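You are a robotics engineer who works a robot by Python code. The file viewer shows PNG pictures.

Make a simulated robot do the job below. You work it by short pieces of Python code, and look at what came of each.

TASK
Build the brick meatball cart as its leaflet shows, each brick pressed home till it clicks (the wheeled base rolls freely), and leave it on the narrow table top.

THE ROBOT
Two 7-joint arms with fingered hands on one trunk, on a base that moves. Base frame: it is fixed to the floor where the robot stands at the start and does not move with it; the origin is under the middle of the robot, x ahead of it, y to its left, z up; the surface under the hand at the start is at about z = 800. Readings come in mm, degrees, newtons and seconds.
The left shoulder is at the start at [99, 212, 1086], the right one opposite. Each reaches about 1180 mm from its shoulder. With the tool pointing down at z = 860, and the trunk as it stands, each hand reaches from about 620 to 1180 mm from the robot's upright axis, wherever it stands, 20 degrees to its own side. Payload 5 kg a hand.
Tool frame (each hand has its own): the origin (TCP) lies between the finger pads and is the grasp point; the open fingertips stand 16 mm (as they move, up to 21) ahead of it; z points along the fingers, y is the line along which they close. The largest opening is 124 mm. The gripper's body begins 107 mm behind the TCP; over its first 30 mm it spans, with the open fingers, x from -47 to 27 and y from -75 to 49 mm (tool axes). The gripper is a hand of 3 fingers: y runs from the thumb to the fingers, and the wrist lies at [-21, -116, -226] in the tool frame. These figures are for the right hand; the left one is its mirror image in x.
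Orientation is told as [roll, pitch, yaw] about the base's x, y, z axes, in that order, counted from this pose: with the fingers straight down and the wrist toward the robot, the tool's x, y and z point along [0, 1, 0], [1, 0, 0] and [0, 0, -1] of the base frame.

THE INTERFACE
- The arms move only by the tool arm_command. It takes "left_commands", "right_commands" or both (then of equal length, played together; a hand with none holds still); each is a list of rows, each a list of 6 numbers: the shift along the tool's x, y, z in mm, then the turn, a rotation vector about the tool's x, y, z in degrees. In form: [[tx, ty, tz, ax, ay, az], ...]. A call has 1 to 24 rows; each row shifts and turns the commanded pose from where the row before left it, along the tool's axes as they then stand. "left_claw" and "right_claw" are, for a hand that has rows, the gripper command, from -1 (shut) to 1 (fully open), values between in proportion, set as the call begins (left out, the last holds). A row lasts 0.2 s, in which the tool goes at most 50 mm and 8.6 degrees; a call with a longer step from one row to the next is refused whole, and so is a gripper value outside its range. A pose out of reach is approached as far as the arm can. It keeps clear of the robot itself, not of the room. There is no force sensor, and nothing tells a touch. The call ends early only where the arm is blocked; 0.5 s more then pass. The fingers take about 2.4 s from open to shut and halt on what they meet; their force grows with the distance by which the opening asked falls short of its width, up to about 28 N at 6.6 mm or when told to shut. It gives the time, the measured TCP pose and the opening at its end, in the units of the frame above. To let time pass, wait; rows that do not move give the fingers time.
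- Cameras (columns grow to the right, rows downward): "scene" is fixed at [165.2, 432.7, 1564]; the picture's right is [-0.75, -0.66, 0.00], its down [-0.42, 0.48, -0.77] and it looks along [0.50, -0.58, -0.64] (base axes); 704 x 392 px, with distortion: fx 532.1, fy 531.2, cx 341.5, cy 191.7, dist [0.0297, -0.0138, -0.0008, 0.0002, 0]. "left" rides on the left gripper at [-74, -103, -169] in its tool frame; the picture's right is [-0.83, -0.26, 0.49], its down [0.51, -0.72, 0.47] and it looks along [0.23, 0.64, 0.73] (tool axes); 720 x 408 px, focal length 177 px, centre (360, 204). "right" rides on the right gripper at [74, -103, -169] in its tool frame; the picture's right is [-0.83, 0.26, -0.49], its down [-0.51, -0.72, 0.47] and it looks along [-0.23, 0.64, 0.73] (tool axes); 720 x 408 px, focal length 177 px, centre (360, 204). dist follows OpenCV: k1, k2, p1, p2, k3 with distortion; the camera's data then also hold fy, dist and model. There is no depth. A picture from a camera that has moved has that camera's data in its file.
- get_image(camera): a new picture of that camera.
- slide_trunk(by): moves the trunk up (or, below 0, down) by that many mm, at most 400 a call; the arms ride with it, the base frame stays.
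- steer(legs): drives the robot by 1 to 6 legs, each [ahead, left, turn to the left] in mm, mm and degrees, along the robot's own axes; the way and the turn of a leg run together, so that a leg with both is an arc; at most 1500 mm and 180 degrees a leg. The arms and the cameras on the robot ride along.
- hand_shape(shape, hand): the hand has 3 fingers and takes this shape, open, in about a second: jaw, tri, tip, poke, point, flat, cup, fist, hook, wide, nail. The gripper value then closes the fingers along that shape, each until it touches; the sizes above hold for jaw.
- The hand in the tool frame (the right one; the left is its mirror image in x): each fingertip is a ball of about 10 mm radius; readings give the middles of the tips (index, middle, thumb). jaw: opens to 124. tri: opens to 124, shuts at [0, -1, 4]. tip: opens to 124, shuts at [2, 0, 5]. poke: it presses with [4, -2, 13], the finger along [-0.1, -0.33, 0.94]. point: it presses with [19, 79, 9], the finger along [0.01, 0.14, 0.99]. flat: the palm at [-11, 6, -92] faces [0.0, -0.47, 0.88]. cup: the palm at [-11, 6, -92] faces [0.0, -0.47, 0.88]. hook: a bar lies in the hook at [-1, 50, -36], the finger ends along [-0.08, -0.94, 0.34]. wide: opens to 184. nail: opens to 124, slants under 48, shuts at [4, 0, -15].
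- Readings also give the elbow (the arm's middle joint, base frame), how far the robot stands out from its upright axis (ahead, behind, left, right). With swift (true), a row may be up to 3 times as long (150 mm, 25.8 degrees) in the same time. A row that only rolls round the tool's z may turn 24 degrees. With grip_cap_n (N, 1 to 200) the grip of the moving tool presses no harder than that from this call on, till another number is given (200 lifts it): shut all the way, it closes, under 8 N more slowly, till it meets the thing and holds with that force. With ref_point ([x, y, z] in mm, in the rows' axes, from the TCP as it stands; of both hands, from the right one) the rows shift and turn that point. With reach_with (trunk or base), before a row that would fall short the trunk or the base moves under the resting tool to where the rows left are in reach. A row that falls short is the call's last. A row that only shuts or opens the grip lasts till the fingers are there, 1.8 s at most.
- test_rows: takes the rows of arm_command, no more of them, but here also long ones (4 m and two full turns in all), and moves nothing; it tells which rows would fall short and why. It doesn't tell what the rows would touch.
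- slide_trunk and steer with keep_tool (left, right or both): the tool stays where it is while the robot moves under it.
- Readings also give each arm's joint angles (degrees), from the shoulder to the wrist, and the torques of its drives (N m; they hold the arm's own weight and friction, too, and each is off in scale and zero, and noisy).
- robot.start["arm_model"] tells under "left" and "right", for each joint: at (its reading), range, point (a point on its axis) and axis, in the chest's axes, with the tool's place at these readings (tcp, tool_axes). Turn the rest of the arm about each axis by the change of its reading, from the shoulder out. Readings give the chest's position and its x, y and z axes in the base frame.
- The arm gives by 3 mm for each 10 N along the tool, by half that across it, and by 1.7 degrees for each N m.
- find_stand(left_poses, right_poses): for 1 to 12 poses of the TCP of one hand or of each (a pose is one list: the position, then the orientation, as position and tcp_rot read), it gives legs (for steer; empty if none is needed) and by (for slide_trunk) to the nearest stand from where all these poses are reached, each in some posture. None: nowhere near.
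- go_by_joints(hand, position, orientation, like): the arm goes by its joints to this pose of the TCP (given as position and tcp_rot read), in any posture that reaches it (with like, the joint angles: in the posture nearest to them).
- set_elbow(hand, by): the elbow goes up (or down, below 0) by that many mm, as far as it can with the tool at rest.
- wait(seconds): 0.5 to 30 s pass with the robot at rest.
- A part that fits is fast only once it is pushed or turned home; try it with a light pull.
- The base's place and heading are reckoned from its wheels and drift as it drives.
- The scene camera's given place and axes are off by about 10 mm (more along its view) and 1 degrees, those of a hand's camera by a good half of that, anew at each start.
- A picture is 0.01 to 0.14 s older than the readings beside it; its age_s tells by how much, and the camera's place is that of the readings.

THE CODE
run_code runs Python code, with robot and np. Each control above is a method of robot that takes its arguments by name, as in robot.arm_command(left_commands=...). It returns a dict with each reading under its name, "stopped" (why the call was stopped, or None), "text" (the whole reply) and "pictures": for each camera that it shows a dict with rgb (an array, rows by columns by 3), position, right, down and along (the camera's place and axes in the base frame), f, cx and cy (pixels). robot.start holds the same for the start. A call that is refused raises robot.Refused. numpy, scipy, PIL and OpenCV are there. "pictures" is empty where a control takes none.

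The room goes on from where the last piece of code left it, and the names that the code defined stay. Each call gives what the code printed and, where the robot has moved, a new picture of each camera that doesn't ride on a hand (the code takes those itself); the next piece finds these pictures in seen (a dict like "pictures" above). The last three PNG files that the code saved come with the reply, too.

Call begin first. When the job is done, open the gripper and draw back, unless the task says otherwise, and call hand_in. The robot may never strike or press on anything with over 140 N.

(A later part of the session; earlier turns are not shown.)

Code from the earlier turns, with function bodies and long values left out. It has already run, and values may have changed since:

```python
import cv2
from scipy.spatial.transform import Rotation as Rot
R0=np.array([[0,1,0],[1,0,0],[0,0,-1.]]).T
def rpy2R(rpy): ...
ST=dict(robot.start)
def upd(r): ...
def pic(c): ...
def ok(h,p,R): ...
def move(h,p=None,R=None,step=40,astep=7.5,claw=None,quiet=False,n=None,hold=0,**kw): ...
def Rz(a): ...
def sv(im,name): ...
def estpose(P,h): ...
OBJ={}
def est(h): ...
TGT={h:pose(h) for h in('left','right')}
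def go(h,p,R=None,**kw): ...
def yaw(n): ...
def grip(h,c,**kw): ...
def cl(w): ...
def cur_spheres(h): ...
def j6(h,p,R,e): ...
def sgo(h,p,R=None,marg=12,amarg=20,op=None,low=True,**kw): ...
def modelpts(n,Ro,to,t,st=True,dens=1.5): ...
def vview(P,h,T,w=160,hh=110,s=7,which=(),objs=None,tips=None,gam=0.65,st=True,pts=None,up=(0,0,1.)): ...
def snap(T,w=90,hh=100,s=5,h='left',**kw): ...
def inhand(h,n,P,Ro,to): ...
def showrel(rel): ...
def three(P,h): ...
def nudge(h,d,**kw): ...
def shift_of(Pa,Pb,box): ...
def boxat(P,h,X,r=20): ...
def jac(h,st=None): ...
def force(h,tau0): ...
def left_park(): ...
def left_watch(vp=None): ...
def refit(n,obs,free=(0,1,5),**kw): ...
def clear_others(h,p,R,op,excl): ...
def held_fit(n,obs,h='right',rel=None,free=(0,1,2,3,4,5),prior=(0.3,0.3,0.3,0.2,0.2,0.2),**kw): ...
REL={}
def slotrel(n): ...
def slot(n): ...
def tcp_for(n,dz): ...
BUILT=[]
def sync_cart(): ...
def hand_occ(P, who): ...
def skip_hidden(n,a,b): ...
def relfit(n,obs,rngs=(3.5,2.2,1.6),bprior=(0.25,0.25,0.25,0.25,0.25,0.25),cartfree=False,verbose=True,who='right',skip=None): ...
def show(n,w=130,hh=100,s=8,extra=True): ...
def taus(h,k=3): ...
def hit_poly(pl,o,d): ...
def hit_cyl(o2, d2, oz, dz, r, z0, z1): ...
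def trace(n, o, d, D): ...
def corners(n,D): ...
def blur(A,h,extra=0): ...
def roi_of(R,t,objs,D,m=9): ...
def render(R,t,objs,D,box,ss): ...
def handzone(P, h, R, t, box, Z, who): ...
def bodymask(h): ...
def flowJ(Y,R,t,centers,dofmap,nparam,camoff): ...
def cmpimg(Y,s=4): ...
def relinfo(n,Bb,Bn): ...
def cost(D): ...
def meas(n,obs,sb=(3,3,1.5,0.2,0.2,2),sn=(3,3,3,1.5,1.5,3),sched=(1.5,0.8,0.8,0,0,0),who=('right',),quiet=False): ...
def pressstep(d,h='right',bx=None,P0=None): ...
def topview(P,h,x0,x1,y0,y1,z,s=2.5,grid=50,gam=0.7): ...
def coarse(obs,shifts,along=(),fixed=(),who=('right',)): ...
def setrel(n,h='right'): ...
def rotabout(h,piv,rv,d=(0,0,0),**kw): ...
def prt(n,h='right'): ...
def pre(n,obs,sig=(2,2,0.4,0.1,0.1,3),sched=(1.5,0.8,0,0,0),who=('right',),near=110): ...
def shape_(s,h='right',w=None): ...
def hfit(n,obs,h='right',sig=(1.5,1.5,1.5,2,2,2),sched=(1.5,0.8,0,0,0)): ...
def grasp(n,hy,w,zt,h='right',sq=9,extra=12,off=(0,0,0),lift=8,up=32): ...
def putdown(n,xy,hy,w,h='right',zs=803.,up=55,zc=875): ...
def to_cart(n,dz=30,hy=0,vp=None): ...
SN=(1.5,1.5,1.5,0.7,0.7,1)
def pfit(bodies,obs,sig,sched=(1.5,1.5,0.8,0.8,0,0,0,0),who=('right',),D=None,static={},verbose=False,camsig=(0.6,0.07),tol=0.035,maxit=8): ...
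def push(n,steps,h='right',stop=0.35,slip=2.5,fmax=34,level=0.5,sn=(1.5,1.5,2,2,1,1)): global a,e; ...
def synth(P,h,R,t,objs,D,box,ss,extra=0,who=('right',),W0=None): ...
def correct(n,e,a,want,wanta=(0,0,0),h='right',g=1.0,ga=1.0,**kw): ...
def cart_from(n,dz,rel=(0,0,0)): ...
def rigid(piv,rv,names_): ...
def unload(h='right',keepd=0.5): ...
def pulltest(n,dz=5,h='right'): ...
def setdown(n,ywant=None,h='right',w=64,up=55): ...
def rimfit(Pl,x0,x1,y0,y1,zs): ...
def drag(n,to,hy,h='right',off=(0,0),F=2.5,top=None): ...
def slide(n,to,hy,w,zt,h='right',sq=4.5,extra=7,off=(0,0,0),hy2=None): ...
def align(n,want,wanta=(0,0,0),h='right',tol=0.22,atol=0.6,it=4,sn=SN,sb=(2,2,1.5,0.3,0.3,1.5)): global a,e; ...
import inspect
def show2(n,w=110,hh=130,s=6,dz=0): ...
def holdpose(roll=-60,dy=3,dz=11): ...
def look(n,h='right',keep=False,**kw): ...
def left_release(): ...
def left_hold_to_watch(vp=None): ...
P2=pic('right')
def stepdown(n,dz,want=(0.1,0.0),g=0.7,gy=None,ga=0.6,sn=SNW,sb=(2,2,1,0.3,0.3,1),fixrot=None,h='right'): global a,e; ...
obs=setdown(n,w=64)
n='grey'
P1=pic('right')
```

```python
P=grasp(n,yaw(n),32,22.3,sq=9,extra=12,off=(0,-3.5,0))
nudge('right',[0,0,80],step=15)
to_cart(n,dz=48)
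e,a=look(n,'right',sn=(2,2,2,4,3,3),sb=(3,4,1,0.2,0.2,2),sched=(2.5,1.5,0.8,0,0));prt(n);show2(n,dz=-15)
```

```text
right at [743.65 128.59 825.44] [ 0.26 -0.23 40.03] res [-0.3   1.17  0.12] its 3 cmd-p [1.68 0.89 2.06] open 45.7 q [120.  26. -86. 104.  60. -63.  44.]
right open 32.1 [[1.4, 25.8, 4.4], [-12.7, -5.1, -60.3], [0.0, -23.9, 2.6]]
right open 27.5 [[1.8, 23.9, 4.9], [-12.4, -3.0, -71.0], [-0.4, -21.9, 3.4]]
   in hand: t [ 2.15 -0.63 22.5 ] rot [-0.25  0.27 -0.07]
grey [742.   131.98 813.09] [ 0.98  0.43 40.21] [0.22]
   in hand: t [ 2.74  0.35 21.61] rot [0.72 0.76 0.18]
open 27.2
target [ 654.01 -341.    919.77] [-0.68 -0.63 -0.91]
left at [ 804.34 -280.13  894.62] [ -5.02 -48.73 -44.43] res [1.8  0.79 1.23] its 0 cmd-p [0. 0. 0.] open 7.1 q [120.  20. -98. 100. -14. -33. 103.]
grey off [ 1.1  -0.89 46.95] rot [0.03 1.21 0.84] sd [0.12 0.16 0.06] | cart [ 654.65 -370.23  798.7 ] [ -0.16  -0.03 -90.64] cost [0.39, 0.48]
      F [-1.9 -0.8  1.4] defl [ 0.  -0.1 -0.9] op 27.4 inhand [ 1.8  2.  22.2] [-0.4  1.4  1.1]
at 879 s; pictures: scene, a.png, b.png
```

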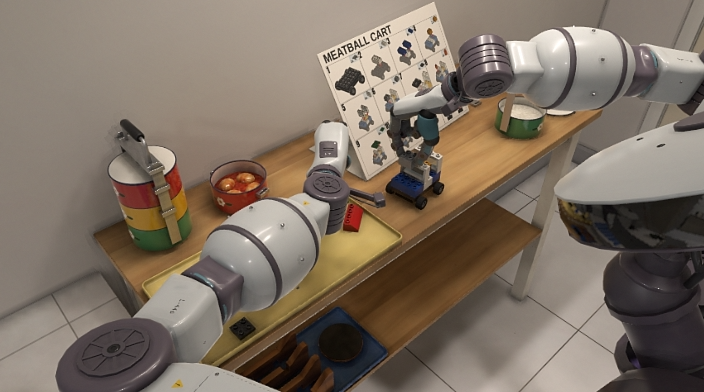

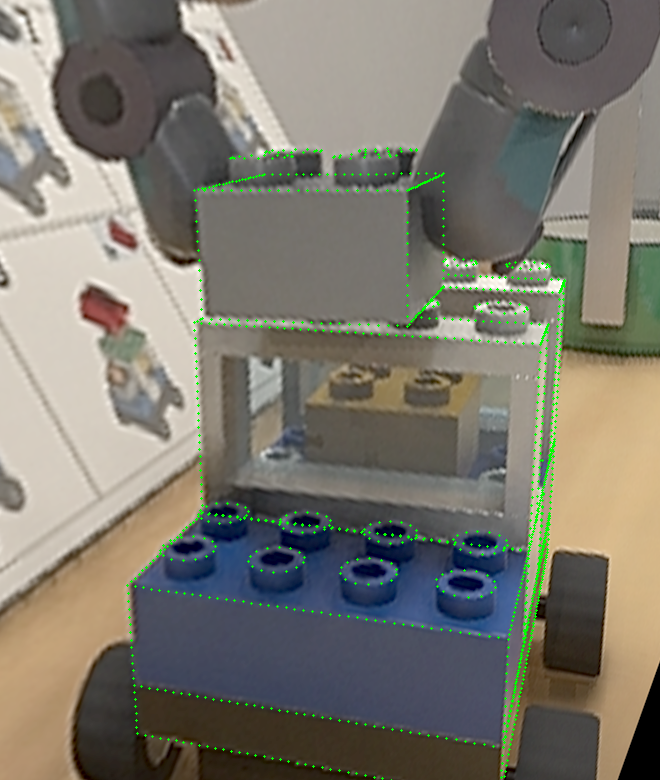

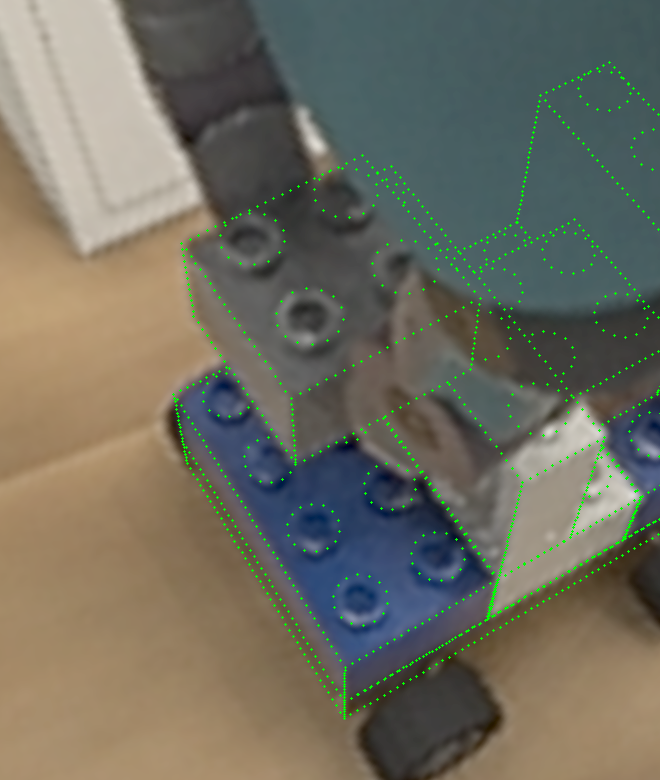

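```python
correct(n,e,a,(0.1,3,46),step=6)
nudge('right',[0,0,-26],step=7)
e,a=look(n,'right',sn=SN,sb=(2,2,1,0.3,0.3,1),sched=(1.2,0.8,0));prt(n)
correct(n,e,a,(0.1,1.5,9),step=6)
e,a=look(n,'right',sn=SN,sb=(2,2,1,0.3,0.3,1),sched=(1.2,0.8,0));prt(n)
show2(n,120,140,6,25)
```

```text
grey off [-0.46  4.86 20.19] rot [-0.47 -0.12 -0.04] sd [0.11 0.16 0.07] | cart [ 654.64 -370.68  798.77] [ -0.18   0.12 -90.62] cost [0.39, 0.51]
      F [ 0.2  0.5 -1.4] defl [-0.5  1.8 -0.6] op 27.4 inhand [ 1.7  1.8 22.1] [-0.3  1.4  1.1]
grey off [0.28 0.8  9.44] rot [-0.06  0.3   0.09] sd [0.1  0.15 0.08] | cart [ 654.79 -370.76  798.88] [ -0.06   0.17 -90.64] cost [0.34, 0.45]
      F [ 0.7  0.3 -1. ] defl [-0.3  0.9 -0.4] op 27.4 inhand [ 2.   1.8 22. ] [-0.1  1.5  1.3]
at 882 s; pictures: scene, a.png, b.png
```

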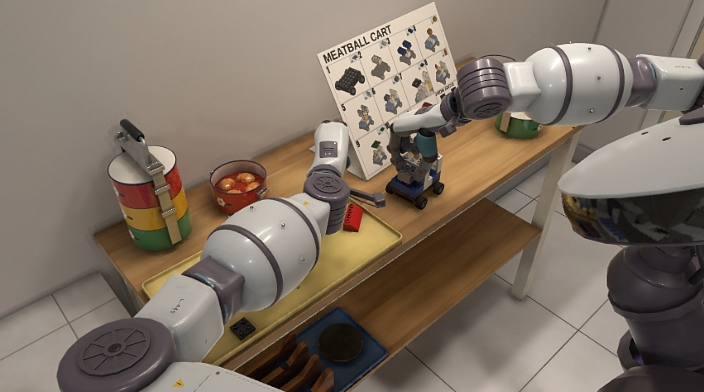

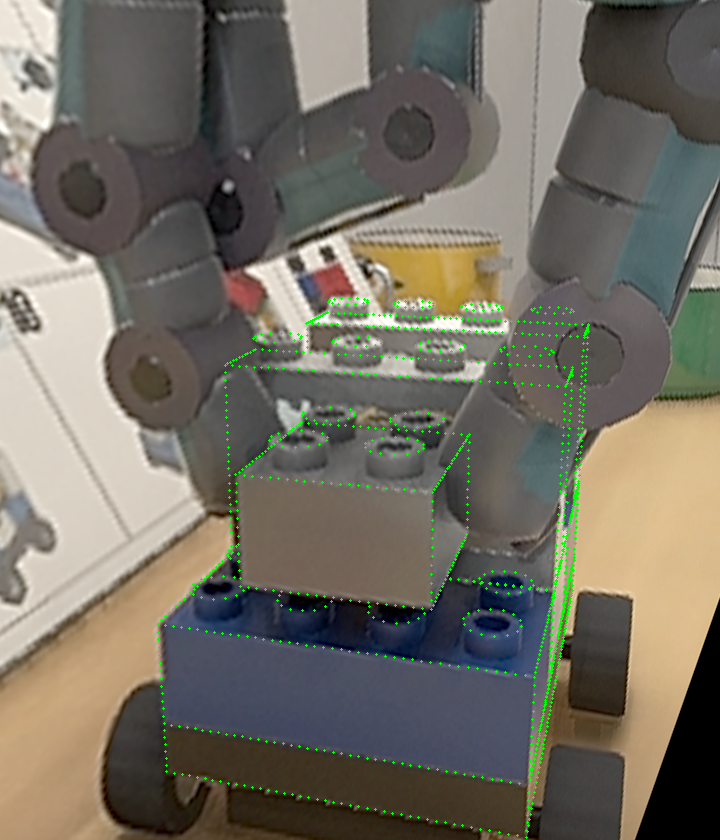

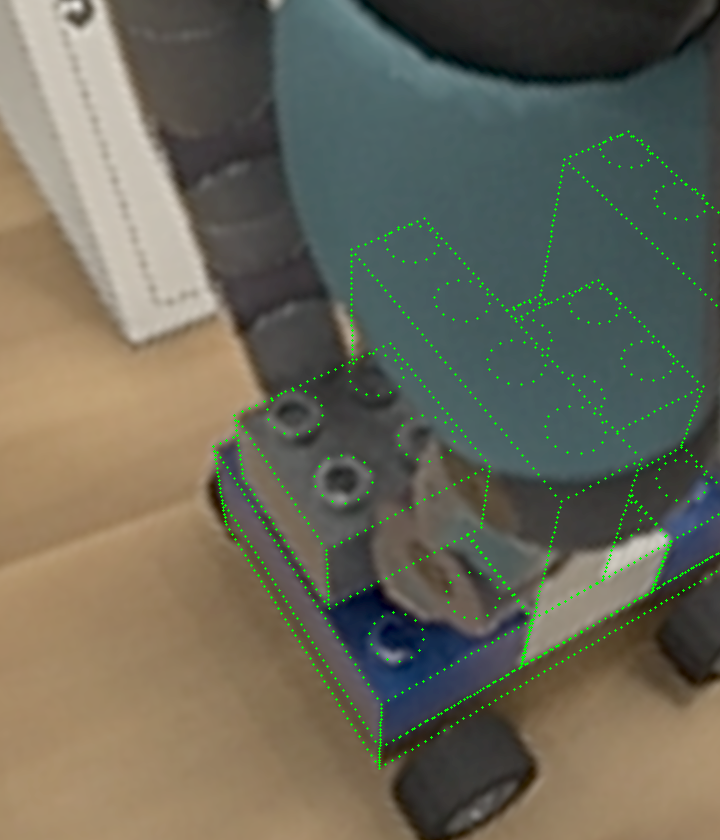

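```python
SNG=(1,1,1,0.4,0.4,0.5)
stepdown(n,3.0,want=(0.15,0.2),sn=SNG);tau0=taus('right')
stepdown(n,1.2,want=(0.15,0.1),sn=SNG);stepdown(n,1.0,want=(0.15,0.1),sn=SNG);stepdown(n,1.0,want=(0.15,0.1),sn=SNG)
```

```text
grey off [1.07 0.06 6.11] rot [-0.03  0.42  0.22] sd [0.1  0.15 0.09] | cart [ 654.75 -370.84  798.83] [ -0.05   0.2  -90.61] cost [0.34, 0.47]
      F [ 0.6  0.3 -1.4] defl [ 0.5  0.4 -0.6] op 27.4 inhand [ 2.   1.9 22. ] [-0.1  1.5  1.4]
grey off [ 0.07 -0.53  4.03] rot [0.08 0.38 0.14] sd [0.11 0.15 0.09] | cart [ 654.37 -370.78  799.06] [ -0.16   0.17 -90.65] cost [0.33, 0.4]
      F [ 0.1  0.5 -0.1] defl [-0.1  0.  -1.1] op 27.4 inhand [ 2.   1.9 22.1] [-0.   1.6  1.2]
grey off [ 0.15 -0.06  3.44] rot [ 0.19  0.18 -0.17] sd [0.11 0.16 0.09] | cart [ 654.36 -370.8   799.14] [ -0.15   0.13 -90.56] cost [0.33, 0.37]
      F [1.9 0.2 0.7] defl [-0.  -0.1 -0.7] op 27.4 inhand [ 1.9  1.9 22.1] [-0.1  1.6  1.4]
grey off [ 0.25 -0.12  3.37] rot [0.21 0.34 0.36] sd [0.1  0.15 0.09] | cart [ 654.52 -370.21  799.07] [ -0.12   0.09 -91.12] cost [0.32, 0.42]
      F [-0.5  0.2  2.2] defl [ 0.2  0.1 -0. ] op 27.5 inhand [ 2.2  2.  21.9] [-0.2  1.7  1.3]
at 884 s; pictures: scene
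```

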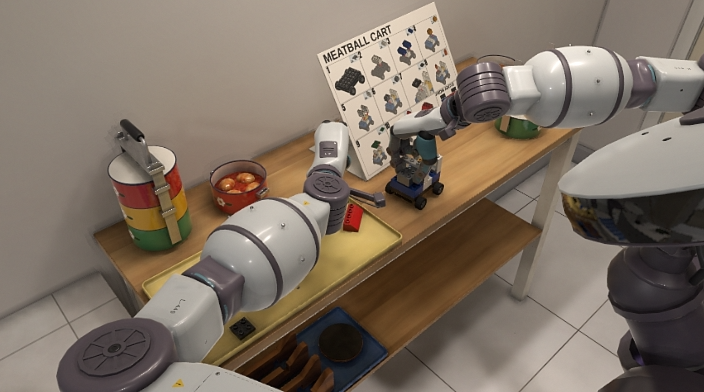

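```python
def carttilt(): return np.degrees(np.arccos(np.clip(OBJ['base'][0][2,2],-1,1)))
def pushc(n,steps,maxt=2,**kw):
    z0=REL[n][1][2]
    for d in steps:
        r=push(n,[d],**kw)
        if r!='more': return r
        if carttilt()>maxt: return 'tilt'
        if REL[n][1][2]<z0-2.5: return 'slip'
    return 'more'
print(pushc(n,[2,2,1.5,1.5,1.5],level=0,fmax=16,stop=0.25,sn=(1,1,1,1,0.5,0.5)));show2(n,100,120,7,15)
```

```text
grey off [ 0.34 -0.15  3.11] rot [0.05 0.48 0.05] sd [0.11 0.15 0.09] | cart [ 654.47 -369.94  799.07] [ -0.07   0.05 -91.09] cost [0.36, 0.4]
      F [-0.5  1.3  4. ] defl [0.4 1.  1.6] op 27.5 inhand [ 1.9  2.  21.7] [-0.4  1.9  1. ]
grey off [ 0.32 -0.21  2.84] rot [0.15 0.39 0.01] sd [0.11 0.16 0.09] | cart [ 654.41 -369.85  799.28] [ -0.09   0.08 -91.1 ] cost [0.34, 0.42]
      F [-1.  -0.2  8.5] defl [0.1 0.7 3.6] op 27.5 inhand [ 1.8  2.1 21.6] [-0.3  1.9  0.9]
grey off [ 0.27 -0.23  2.76] rot [ 0.25  0.67 -0.03] sd [0.11 0.15 0.09] | cart [ 654.97 -370.09  799.5 ] [  0.02   0.03 -91.06] cost [0.35, 0.41]
      F [-1.4  0.1 10. ] defl [0.7 0.3 4.9] op 27.3 inhand [ 1.9  1.9 21.3] [-0.2  2.1  1. ]
grey off [ 0.3  -0.44  0.72] rot [1.51 1.05 0.11] sd [0.12 0.18 0.1 ] | cart [ 654.94 -369.07  799.21] [ -0.03   0.08 -91.08] cost [0.31, 0.4]
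      F [-2.5 -0.2  8.6] defl [0.7 0.4 4. ] op 27.7 inhand [ 2.8  1.7 21.3] [1.1 2.5 1.1]
grey off [ 0.25 -0.35  0.58] rot [2.   0.85 0.08] sd [0.11 0.18 0.1 ] | cart [ 655.06 -368.35  799.  ] [ -0.08   0.05 -91.03] cost [0.32, 0.4]
      F [-0.3  0.2  9.7] defl [0.5 0.9 5.4] op 27.7 inhand [ 2.9  1.9 21.4] [1.5 2.4 1.1]
more
at 887 s; pictures: scene, a.png, b.png
```

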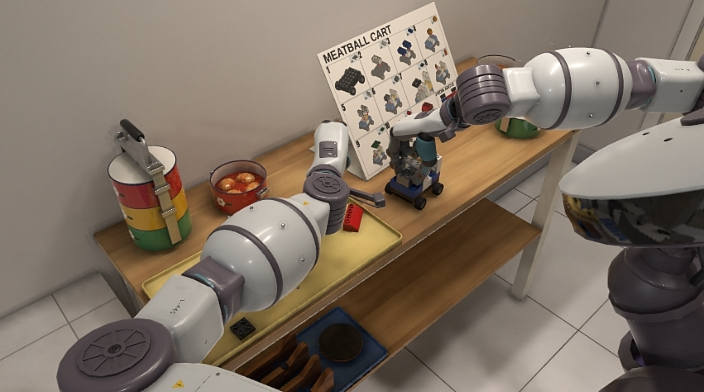

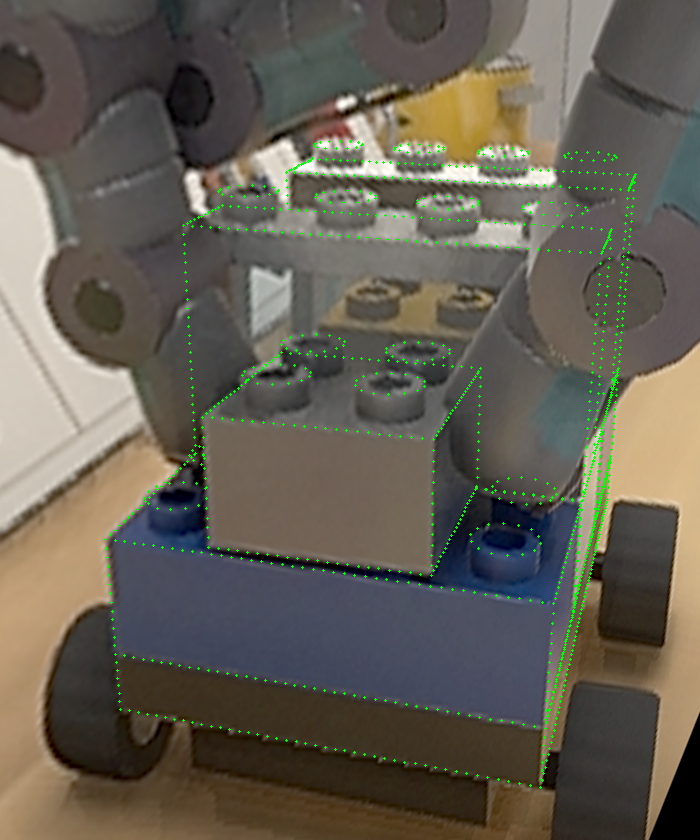

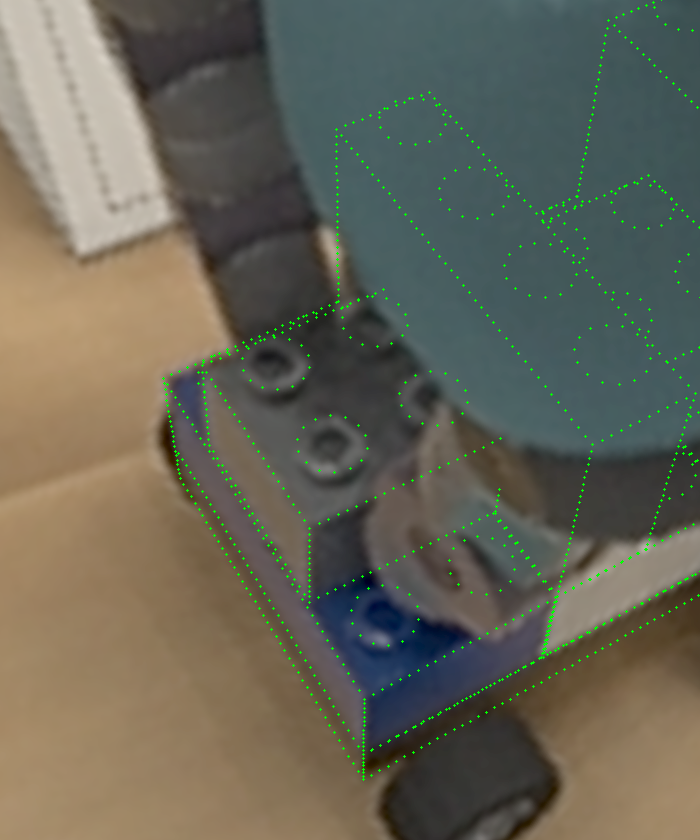

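```python
print(pushc(n,[1.5,1.5,1.5],level=0.7,fmax=18,stop=0.15,sn=(1,1,1,1,0.5,0.5)));show2(n,100,120,7,15)
```

```text
grey off [ 0.15 -0.17 -0.23] rot [0.07 0.59 0.01] sd [0.12 0.18 0.1 ] | cart [ 655.47 -368.15  798.77] [ -0.03   0.05 -91.02] cost [0.29, 0.38]
      F [-3.1  0.3 10.5] defl [1.5 1.2 5.7] op 27.7 inhand [ 2.9  1.5 21.4] [1.  2.7 1.2]
down
at 887 s; pictures: scene, a.png, b.png
```

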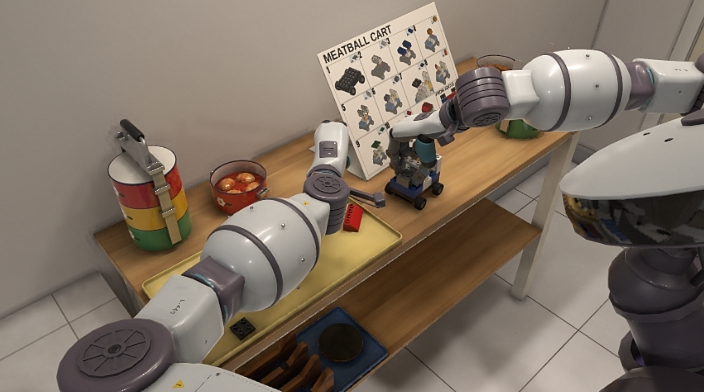

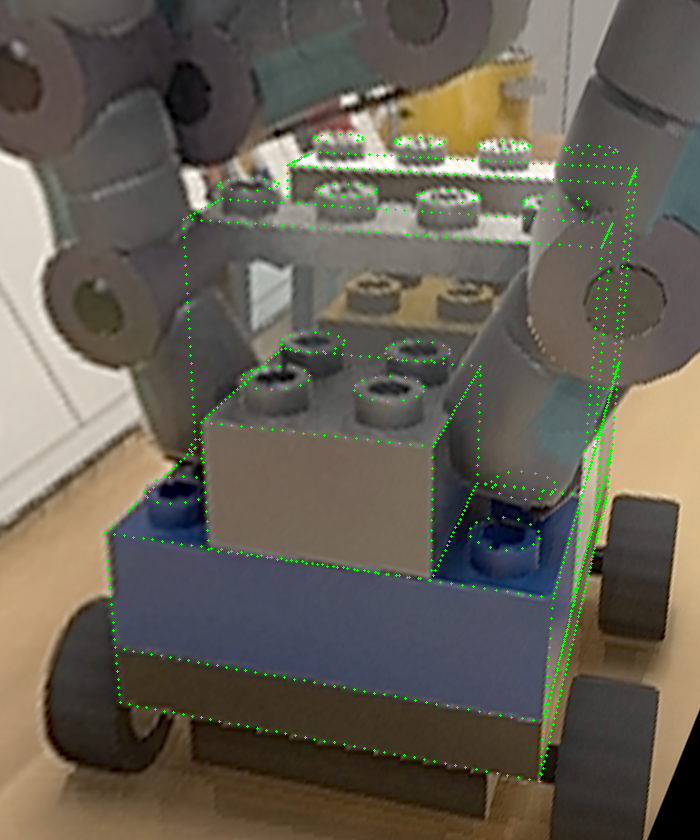

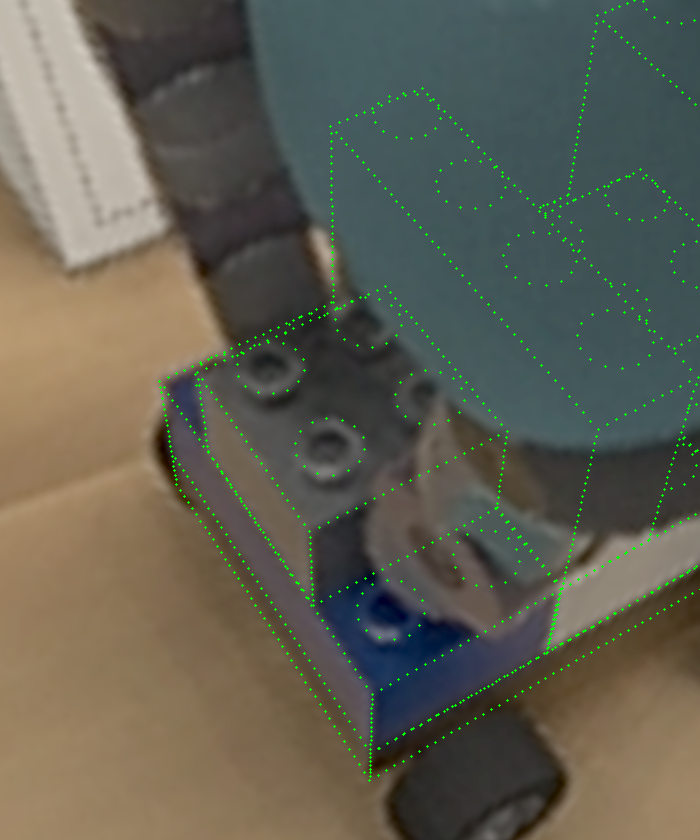

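```python
print(pushc(n,[1.5],level=0,fmax=18,stop=-1,sn=(1,1,1,1,0.5,0.5)));unload()
nudge('right',[0,0,3.5],step=3)
e,a=look(n,'right',sn=(1,1,2,2,0.5,0.5),sb=(2,2,2,3,0.5,1.5),sched=(1.5,0.8,0,0));prt(n)
def release(n,w,down,h='right',side=(0,2,0),up=60):
    global e,a
    nudge(h,[0,0,-down],step=3);grip(h,cl(w+1));grip(h,cl(w+14));nudge(h,np.array(side)+[0,0,6],step=5);nudge(h,[0,0,up-6],step=10)
    OBJ['base']=(Rz(yaw('base')),np.r_[OBJ['base'][1][:2],799.]);sync_cart();OBJ[n]=slot(n)
    obs=[(pic('right'),'right'),(pic('left'),'left')];e,a=meas(n,obs,sn=(1.5,1.5,1.5,1,1,1),sb=(3,4,1,0.2,0.2,2),sched=(2.5,1.5,0.8,0,0));return obs
release(n,32,3.8);show2(n,100,120,7,15)
```

```text
grey off [ 0.15 -0.14 -0.18] rot [ 0.04  0.37 -0.05] sd [0.12 0.18 0.1 ] | cart [ 655.63 -368.28  798.67] [ -0.05   0.03 -91.03] cost [0.33, 0.37]
      F [-3.   0.3 14. ] defl [1.5 0.9 7.1] op 27.7 inhand [ 2.9  1.6 21.3] [1.  2.5 1.1]
more
grey off [ 0.1  -0.1  -0.19] rot [-0.54  0.15  0.45] sd [0.12 0.18 0.1 ] | cart [ 655.68 -366.71  800.01] [ -0.2    1.97 -92.42] cost [0.35, 0.34]
      F [-0.6  0.3  0.1] defl [ 2.   0.8 -0.2] op 27.9 inhand [ 2.9  2.  22.1] [2.3 2.2 0.2]
right open 32.4 [[0.4, 28.3, 6.0], [-12.4, -3.0, -71.0], [0.6, -22.8, 3.0]]
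right open 45.8 [[0.2, 32.9, 4.3], [-13.3, -4.6, -57.7], [0.1, -33.7, 4.1]]
grey off [ 0.15 -0.2  -0.02] rot [0.08 0.18 0.12] sd [0.09 0.17 0.08] | cart [ 655.79 -368.96  798.98] [ -0.08  -0.04 -92.35] cost [0.42, 0.4]
at 895 s; pictures: scene, a.png, b.png
```

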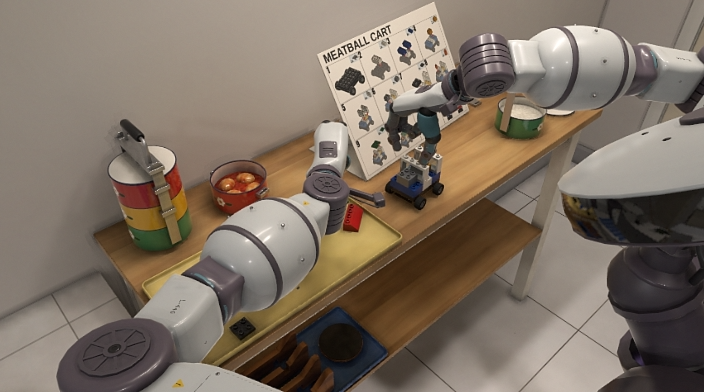

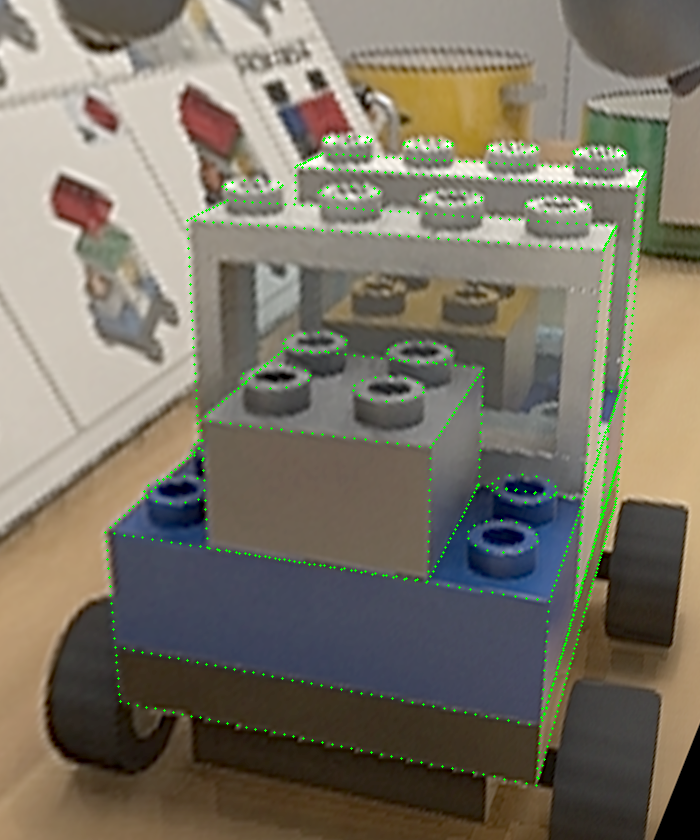

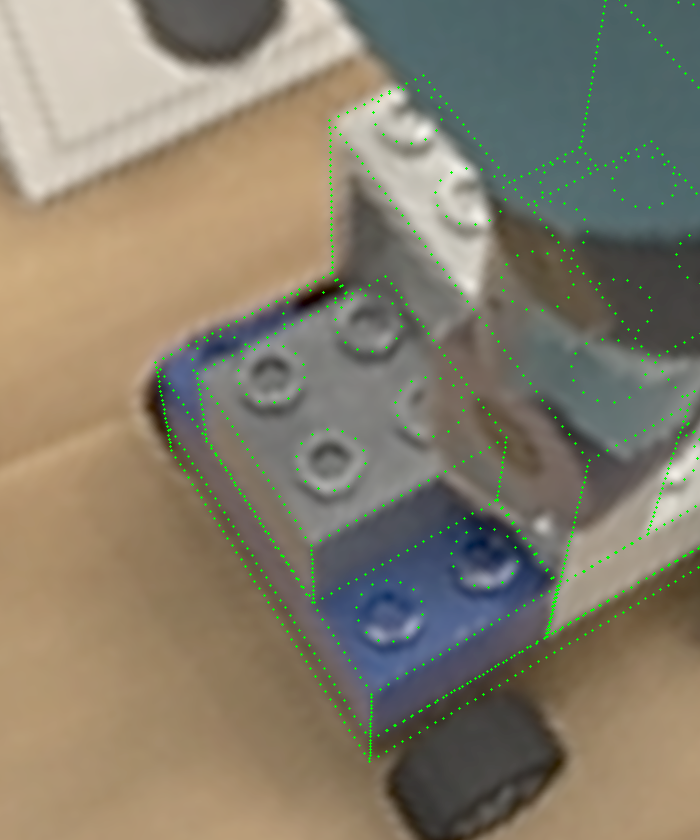

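```python
BUILT.append(n)
left_park();n='black'
sgo('right',TGT['right'][0]+[0,0,20],it=0,quiet=True)
sgo('right',[690,40,930],[0,0,20],it=0,quiet=True,claw=cl(42))
OBJ[n]=(Rz(yaw(n)+90),OBJ[n][1])
print(ok('right',[663,122,819],rpy2R([0,0,85])))
sgo('right',[665,122,880],[0,0,85],it=1);upd(robot.wait(seconds=0.5));P1=pic('right')
pre(n,[(P1,'right')])
sv(vview(P1,'right',OBJ[n][1]+[0,0,0],150,150,5,[n]),'b.png')
```

```text
left at [ 700.84  428.77 1008.43] [ -0.28 -15.22 -20.14] res [ 0.84 -1.23 -1.57] its 0 cmd-p [0. 0. 0.] open 7.1 q [ 148.   87. -100.  116.   88.  -50.   12.]
True
right at [665.7  122.35 877.95] [-0.09  0.1  85.02] res [ 0.7   0.35 -2.05] its 1 cmd-p [1.87 0.9  1.92] open 40.8 q [119.  28. -79. 105.  92. -62. -10.]
black [664.12 122.78 802.84] [ 0.  -0.  85.2] [0.29]
at 908 s; pictures: scene, b.png
```

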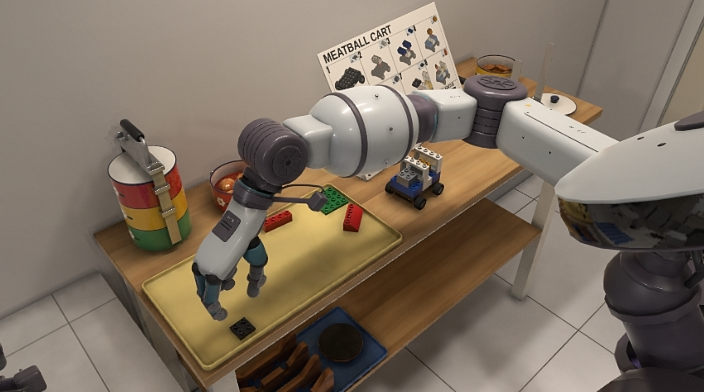

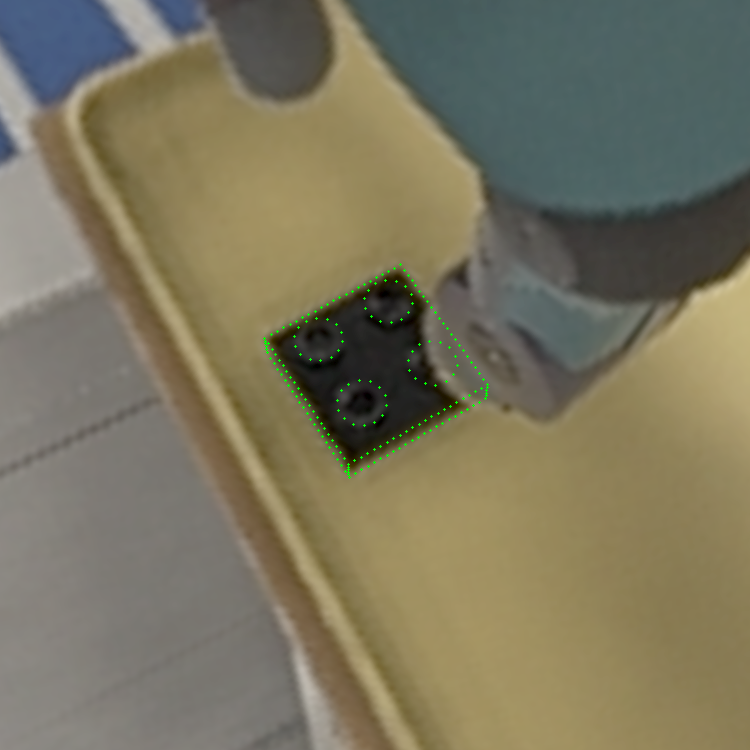

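```python
def plate_grasp(n,hy,w,ask,off=(0,-2,0),zt=19,extra=8,h='right',ft=1.5,pitch=0):
    c=OBJ[n][1]+Rz(hy)@np.array(off,float);R=rpy2R([0,pitch,hy])
    go(h,[c[0],c[1],803+zt+16],R,it=1,step=12,claw=cl(w+extra),quiet=True)
    go(h,[c[0],c[1],803+zt],step=5)
    t0=taus(h)
    for i in range(6):
        nudge(h,[0,0,-1.0]);p,Re,P=est(h);F=force(h,t0);print('  z',round(p[2]-803,1),'tgt',round(TGT[h][0][2]-803,1),'F',F.round(1),ST[h+'_fingertips'])
        if F[2]>ft and p[2]-TGT[h][0][2]>0.5: break
    grip(h,cl(ask));P=pic(h);p,Re=estpose(P,h);print('z',p[2]-803,'F',force(h,t0).round(1))
    REL[n]=inhand(h,n,P,*OBJ[n]);showrel(REL[n]);return P
P=plate_grasp(n,yaw(n),32,25.5)
nudge('right',[0,0,7],step=3);upd(robot.wait(seconds=0.5));P=pic('right');hfit(n,[(P,'right')],sig=(1.5,1.5,3,4,4,2));print(ST['right_opening'],ST['right_fingertips'])
sv(vview(P,'right',OBJ[n][1]+[0,0,0],80,80,9,[n]),'b.png')
```

```text
right at [665.63 123.03 820.85] [ 0.29 -0.31 85.03] res [-0.48  0.42 -1.15] its 3 cmd-p [0.72 0.5  2.12] open 40.0 q [115.  29. -81. 105.  89. -59. -12.]
  z 17.8 tgt 18.0 F [ 0.5  0.3 -2.7] [[1.5, 30.4, 5.1], [-12.8, -4.0, -56.3], [0.0, -31.1, 3.3]]
  z 17.4 tgt 17.0 F [ 0.2  0.  -0.1] [[1.5, 30.4, 5.1], [-12.8, -4.0, -56.3], [0.0, -31.1, 3.3]]
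  z 17.3 tgt 16.0 F [-0.3  0.4  4. ] [[1.5, 30.4, 5.1], [-12.8, -4.0, -56.3], [0.0, -31.1, 3.3]]
right open 26.0 [[2.3, 21.9, 4.9], [-13.2, -5.5, -61.5], [0.6, -20.8, 3.5]]
z 19.244358135201196 F [-0.3  2.9  6.1]
   in hand: t [ 1.38 -1.59 19.4 ] rot [-0.19  0.16  0.22]
black [663.52 121.01 802.83] [-1.26 -0.25 85.84] [0.2]
   in hand: t [ 1.92 -1.94 21.05] rot [-1.57 -0.04  0.89]
22.6 [[0.8, 22.6, 6.2], [-12.1, -5.3, -55.4], [-0.1, -24.2, 3.9]]
at 917 s; pictures: scene, b.png
```

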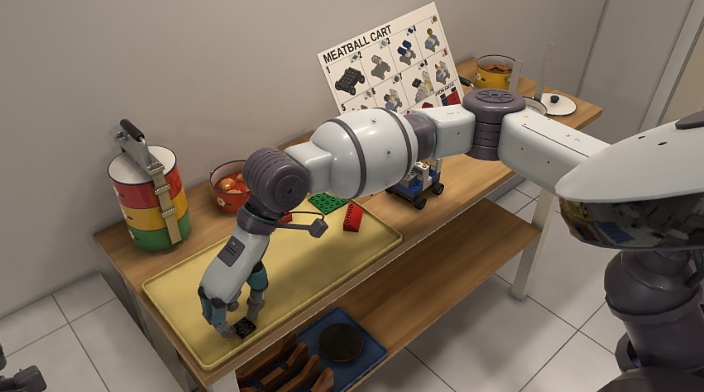

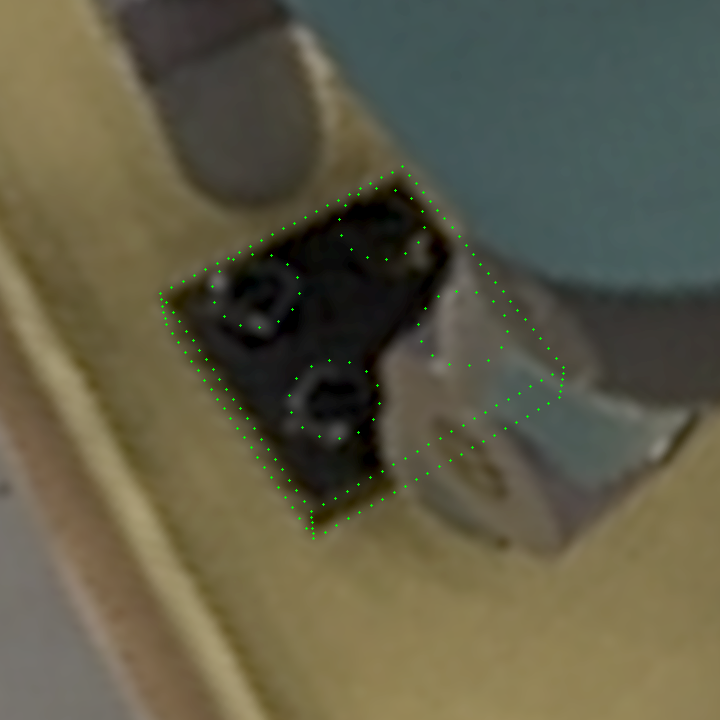

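```python
grip('right',cl(44));nudge('right',[0,0,50],step=10)
grip('right',1);shape_('nail','right')
for w in (64,52,46,40,34,28,22): grip('right',cl(w))
grip('right',cl(42))
P1=pic('right');OBJ[n]=(Rz(yaw(n)),np.r_[OBJ[n][1][:2],803]);pre(n,[(P1,'right')])
sv(vview(P1,'right',OBJ[n][1]+[0,0,30],150,150,5,[n]),'b.png')
```

```text
right open 43.1 [[0.9, 31.5, 5.8], [-12.1, -5.3, -55.4], [0.1, -33.1, 3.8]]
right open 118.1 [[0.0, 70.7, 2.7], [-12.1, -5.3, -55.4], [-0.3, -72.6, 2.2]]
nail 118.1 [[0.0, 70.7, 2.7], [-12.1, -5.3, -55.4], [-0.3, -72.6, 2.2]]
right open 64.3 [[0.3, 42.7, -0.6], [-11.6, -4.6, -57.3], [-0.4, -41.6, -3.5]]
right open 51.4 [[1.9, 36.1, -10.6], [-11.9, -4.1, -57.6], [2.9, -36.7, -13.1]]
right open 45.2 [[2.6, 33.4, -14.9], [-11.9, -4.1, -57.6], [3.1, -33.9, -16.5]]
right open 39.1 [[4.3, 30.1, -14.4], [-13.0, -3.8, -57.3], [3.5, -29.7, -15.6]]
right open 34.1 [[4.1, 26.8, -13.5], [-13.0, -3.8, -57.3], [2.8, -28.1, -15.8]]
right open 27.1 [[4.8, 23.6, -14.2], [-13.0, -3.8, -57.3], [2.8, -24.9, -15.8]]
right open 21.9 [[4.9, 21.3, -13.7], [-13.0, -3.8, -57.3], [3.2, -22.1, -15.8]]
right open 41.6 [[4.9, 31.0, -14.1], [-13.0, -3.8, -57.3], [3.3, -32.1, -17.1]]
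black [663.46 120.1  802.95] [ 0.    0.   86.23] [0.2]
at 942 s; pictures: scene, b.png
```

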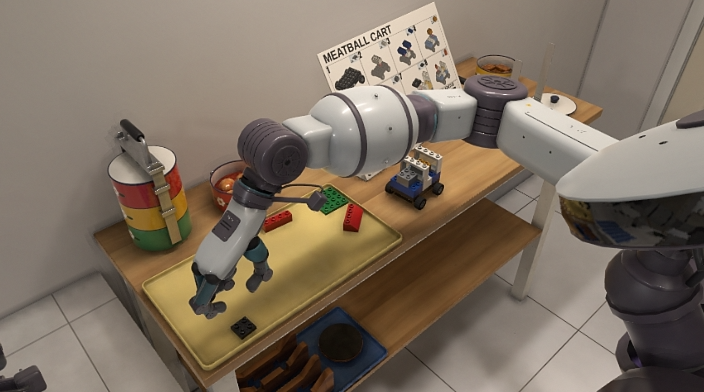

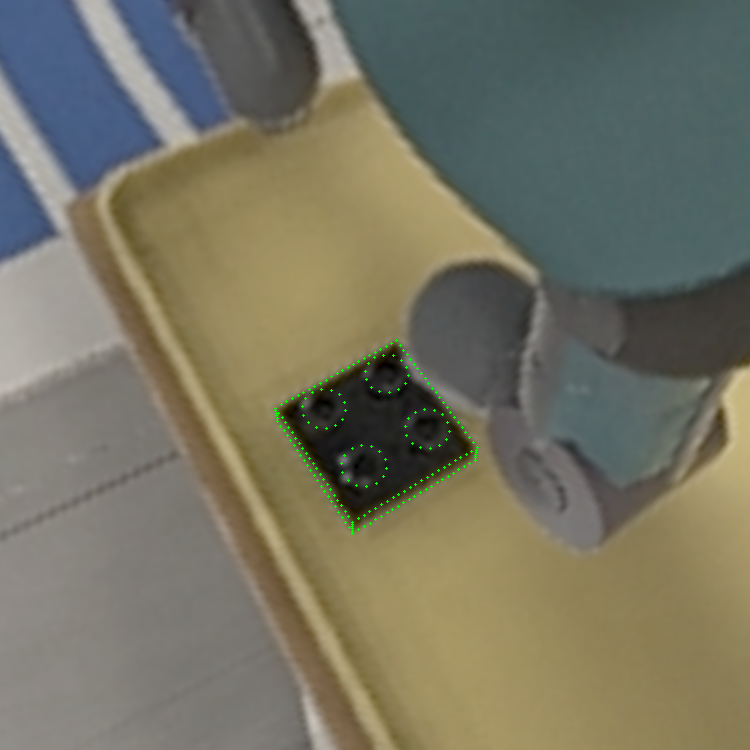

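```python
def nail_down(n,hy,off=(0,-1,0),zt=2,h='right',ft=2.0,tipx=4.0,nmax=10):
    R=rpy2R([0,0,hy]);c=OBJ[n][1]+Rz(hy)@np.array(off,float)-R@np.array([tipx,-0.4,0])
    go(h,[c[0],c[1],803+zt+14],R,it=2,step=12,quiet=True)
    go(h,[c[0],c[1],803+zt],step=4)
    t0=taus(h)
    for i in range(nmax):
        nudge(h,[0,0,-1.0]);p,Re,P=est(h);F=force(h,t0);print('  z',round(p[2]-803,1),'tgt',round(TGT[h][0][2]-803,1),'F',F.round(1),ST[h+'_fingertips'])
        if F[2]>ft and p[2]-TGT[h][0][2]>0.8: break
    return t0,P
t0,P=nail_down(n,yaw(n))
sv(vview(P,'right',OBJ[n][1]+[0,0,0],90,90,8,[n]),'b.png')
```

```text
right at [668.7  120.18 804.85] [-0.09  0.18 86.33] res [ 0.23  0.01 -0.15] its 3 cmd-p [0.52 0.01 2.77] open 41.6 q [114.  29. -82. 104.  89. -59. -14.]
  z 0.8 tgt 1.0 F [ 1.2 -0.1 -0.5] [[4.9, 31.0, -14.1], [-13.0, -3.8, -57.3], [3.3, -32.1, -17.1]]
  z -0.2 tgt 0.0 F [0.5 0.3 0. ] [[4.9, 31.0, -14.1], [-13.0, -3.8, -57.3], [3.3, -32.1, -17.1]]
  z -2.0 tgt -1.0 F [ 0.3 -0.3 -0.1] [[4.9, 31.0, -14.1], [-13.0, -3.8, -57.3], [3.3, -32.1, -17.1]]
  z -2.4 tgt -2.0 F [0.9 0.  0.1] [[4.9, 31.0, -14.1], [-13.0, -3.8, -57.3], [3.3, -32.1, -17.1]]
  z -2.3 tgt -3.0 F [ 1.2  0.7 -0.9] [[4.9, 31.0, -14.1], [-13.0, -3.8, -57.3], [3.3, -32.1, -17.1]]
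  z -3.4 tgt -4.0 F [ 1.3  1.2 -0.4] [[4.3, 30.9, -15.6], [-13.0, -3.8, -57.3], [3.3, -32.1, -17.1]]
  z -3.5 tgt -5.0 F [1.2 0.9 3.5] [[4.3, 30.9, -15.6], [-13.0, -3.8, -57.3], [3.3, -32.1, -17.1]]
at 951 s; pictures: scene, b.png
```

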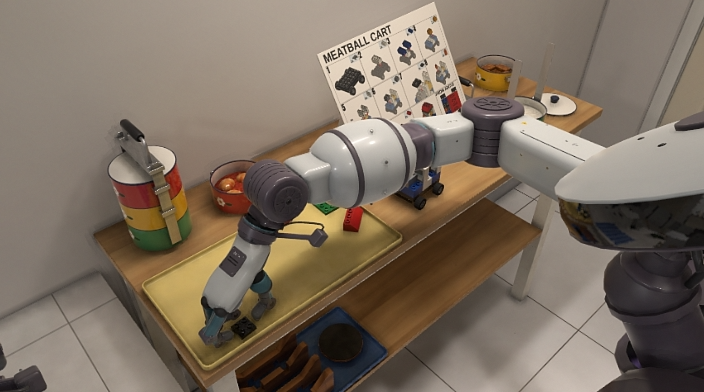

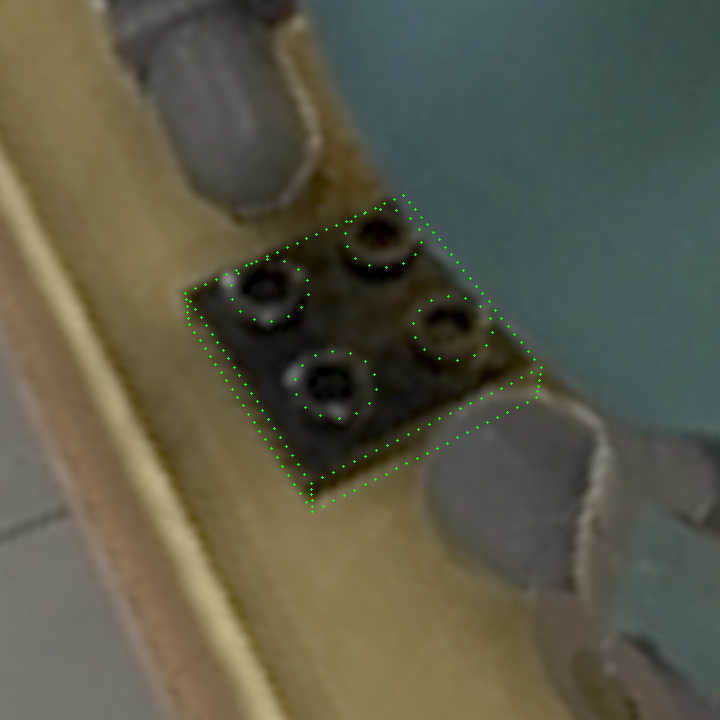

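```python
src=inspect.getsource(move);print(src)
assert '**kw' in src
grip('right',-1,grip_cap_n=5);P=pic('right');p,Re=estpose(P,'right');print('z',p[2]-803,'F',force('right',t0).round(1))
REL[n]=inhand('right',n,P,*OBJ[n]);showrel(REL[n])
sv(vview(P,'right',OBJ[n][1]+[0,0,0],90,90,8,[n]),'a.png')
nudge('right',[0,0,9],step=3);upd(robot.wait(seconds=0.5));P=pic('right');hfit(n,[(P,'right')],sig=(1.5,1.5,3,4,4,2));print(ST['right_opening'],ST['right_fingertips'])
sv(vview(P,'right',OBJ[n][1]+[0,0,0],90,90,8,[n]),'b.png')
```

```text
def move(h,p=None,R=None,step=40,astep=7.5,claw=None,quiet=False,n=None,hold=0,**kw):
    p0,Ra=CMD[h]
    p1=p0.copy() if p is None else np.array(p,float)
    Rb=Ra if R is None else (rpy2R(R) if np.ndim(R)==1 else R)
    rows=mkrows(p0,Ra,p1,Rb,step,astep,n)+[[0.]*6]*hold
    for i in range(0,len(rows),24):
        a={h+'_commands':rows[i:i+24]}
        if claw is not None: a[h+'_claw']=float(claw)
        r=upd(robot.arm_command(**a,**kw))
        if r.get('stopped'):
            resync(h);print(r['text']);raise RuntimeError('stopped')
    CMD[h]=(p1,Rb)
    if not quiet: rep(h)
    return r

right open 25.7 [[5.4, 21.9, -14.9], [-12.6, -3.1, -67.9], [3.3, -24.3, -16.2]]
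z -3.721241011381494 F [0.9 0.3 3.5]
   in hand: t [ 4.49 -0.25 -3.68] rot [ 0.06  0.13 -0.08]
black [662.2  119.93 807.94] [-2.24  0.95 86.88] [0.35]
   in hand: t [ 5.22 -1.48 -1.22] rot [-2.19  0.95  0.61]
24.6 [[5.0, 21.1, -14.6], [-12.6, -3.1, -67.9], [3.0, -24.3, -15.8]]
at 954 s; pictures: scene, a.png, b.png
```

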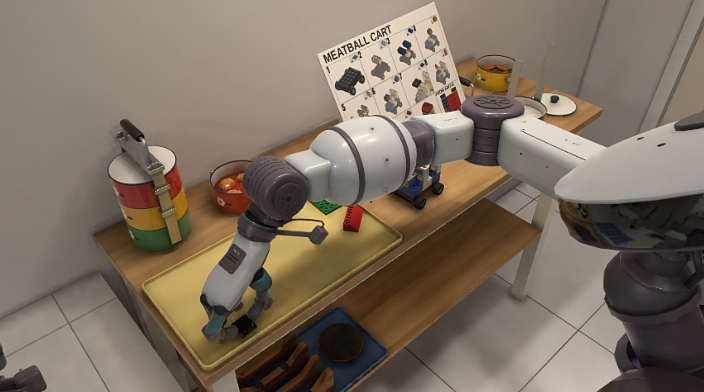

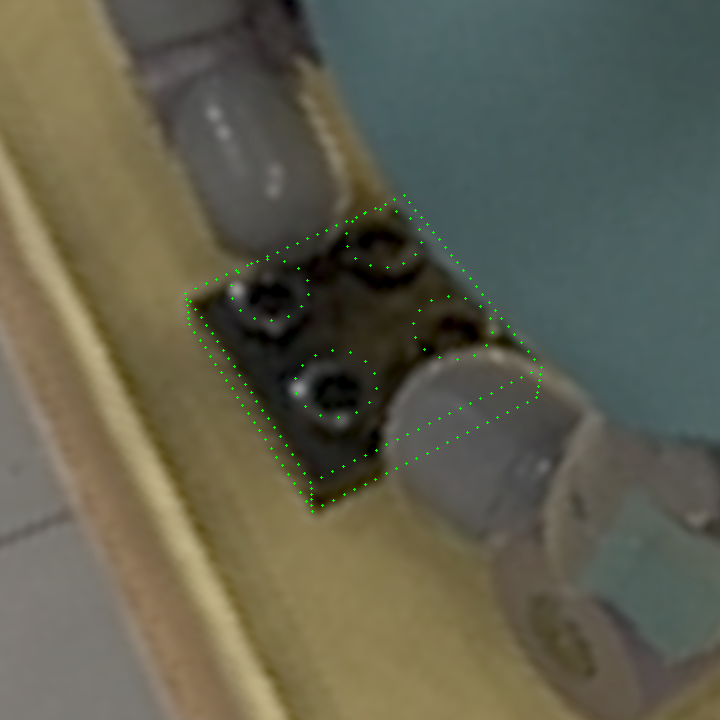

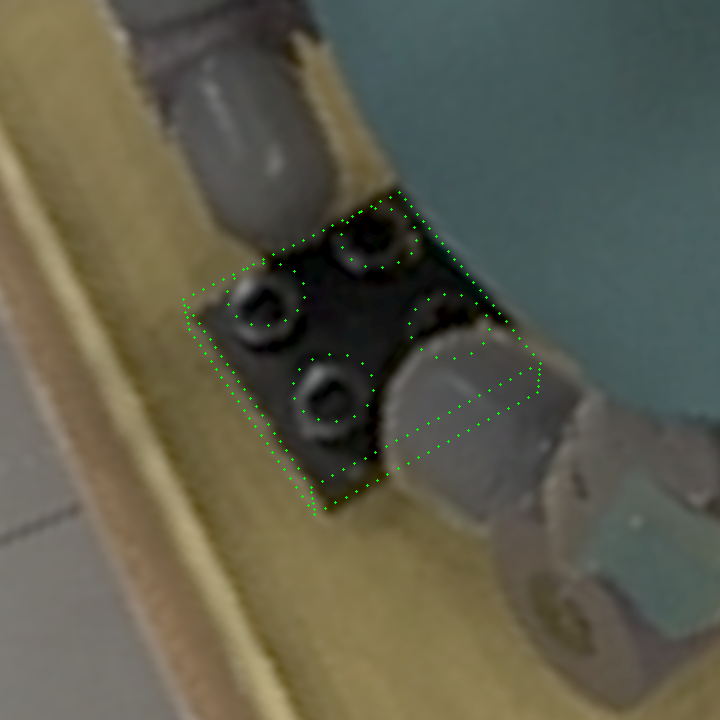

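```python
for ro in (-25,-12,0,12):
    REL[n]=(R0.T@Rot.from_euler('xyz',[ro,0,0],degrees=True).as_matrix(),np.array([4.5,-1,-1.5]))
    hfit(n,[(P,'right')],sig=(3,3,3,10,10,4),sched=(2.5,1.5,0.8,0,0))
upd(robot.wait(seconds=1));Pb=pic('right');print(ST['right_opening'],ST['right_fingertips'])
sv(vview(P,'right',OBJ[n][1]+[0,0,0],90,90,8,[n]),'a.png');sv(vview(Pb,'right',OBJ[n][1]+[0,0,0],90,90,8,[]),'b.png')
S=robot.get_image(camera='scene')['pictures']['scene']['rgb'];sv(cv2.resize(S[280:370,185:295],None,fx=8,fy=8,interpolation=cv2.INTER_CUBIC),'c.png')
```

```text
black [664.31 120.31 808.04] [-19.15  -0.62  86.99] [0.26]
   in hand: t [ 3.15 -0.97 -1.31] rot [-19.1   -0.62   0.71]
black [663.91 120.09 807.58] [-14.61  -0.08  87.23] [0.26]
   in hand: t [ 3.53 -1.22 -0.85] rot [-14.56  -0.08   0.95]
black [663.64 119.99 807.33] [-11.61  -0.02  87.6 ] [0.26]
   in hand: t [ 3.79 -1.33 -0.6 ] rot [-11.56  -0.03   1.32]
black [663.16 119.88 807.24] [-8.14 -0.68 88.11] [0.28]
   in hand: t [ 4.26 -1.48 -0.51] rot [-8.09 -0.68  1.83]
24.6 [[5.0, 21.1, -14.6], [-12.6, -3.1, -67.9], [3.0, -24.3, -15.8]]
at 955 s; pictures: scene, a.png, b.png, c.png
```

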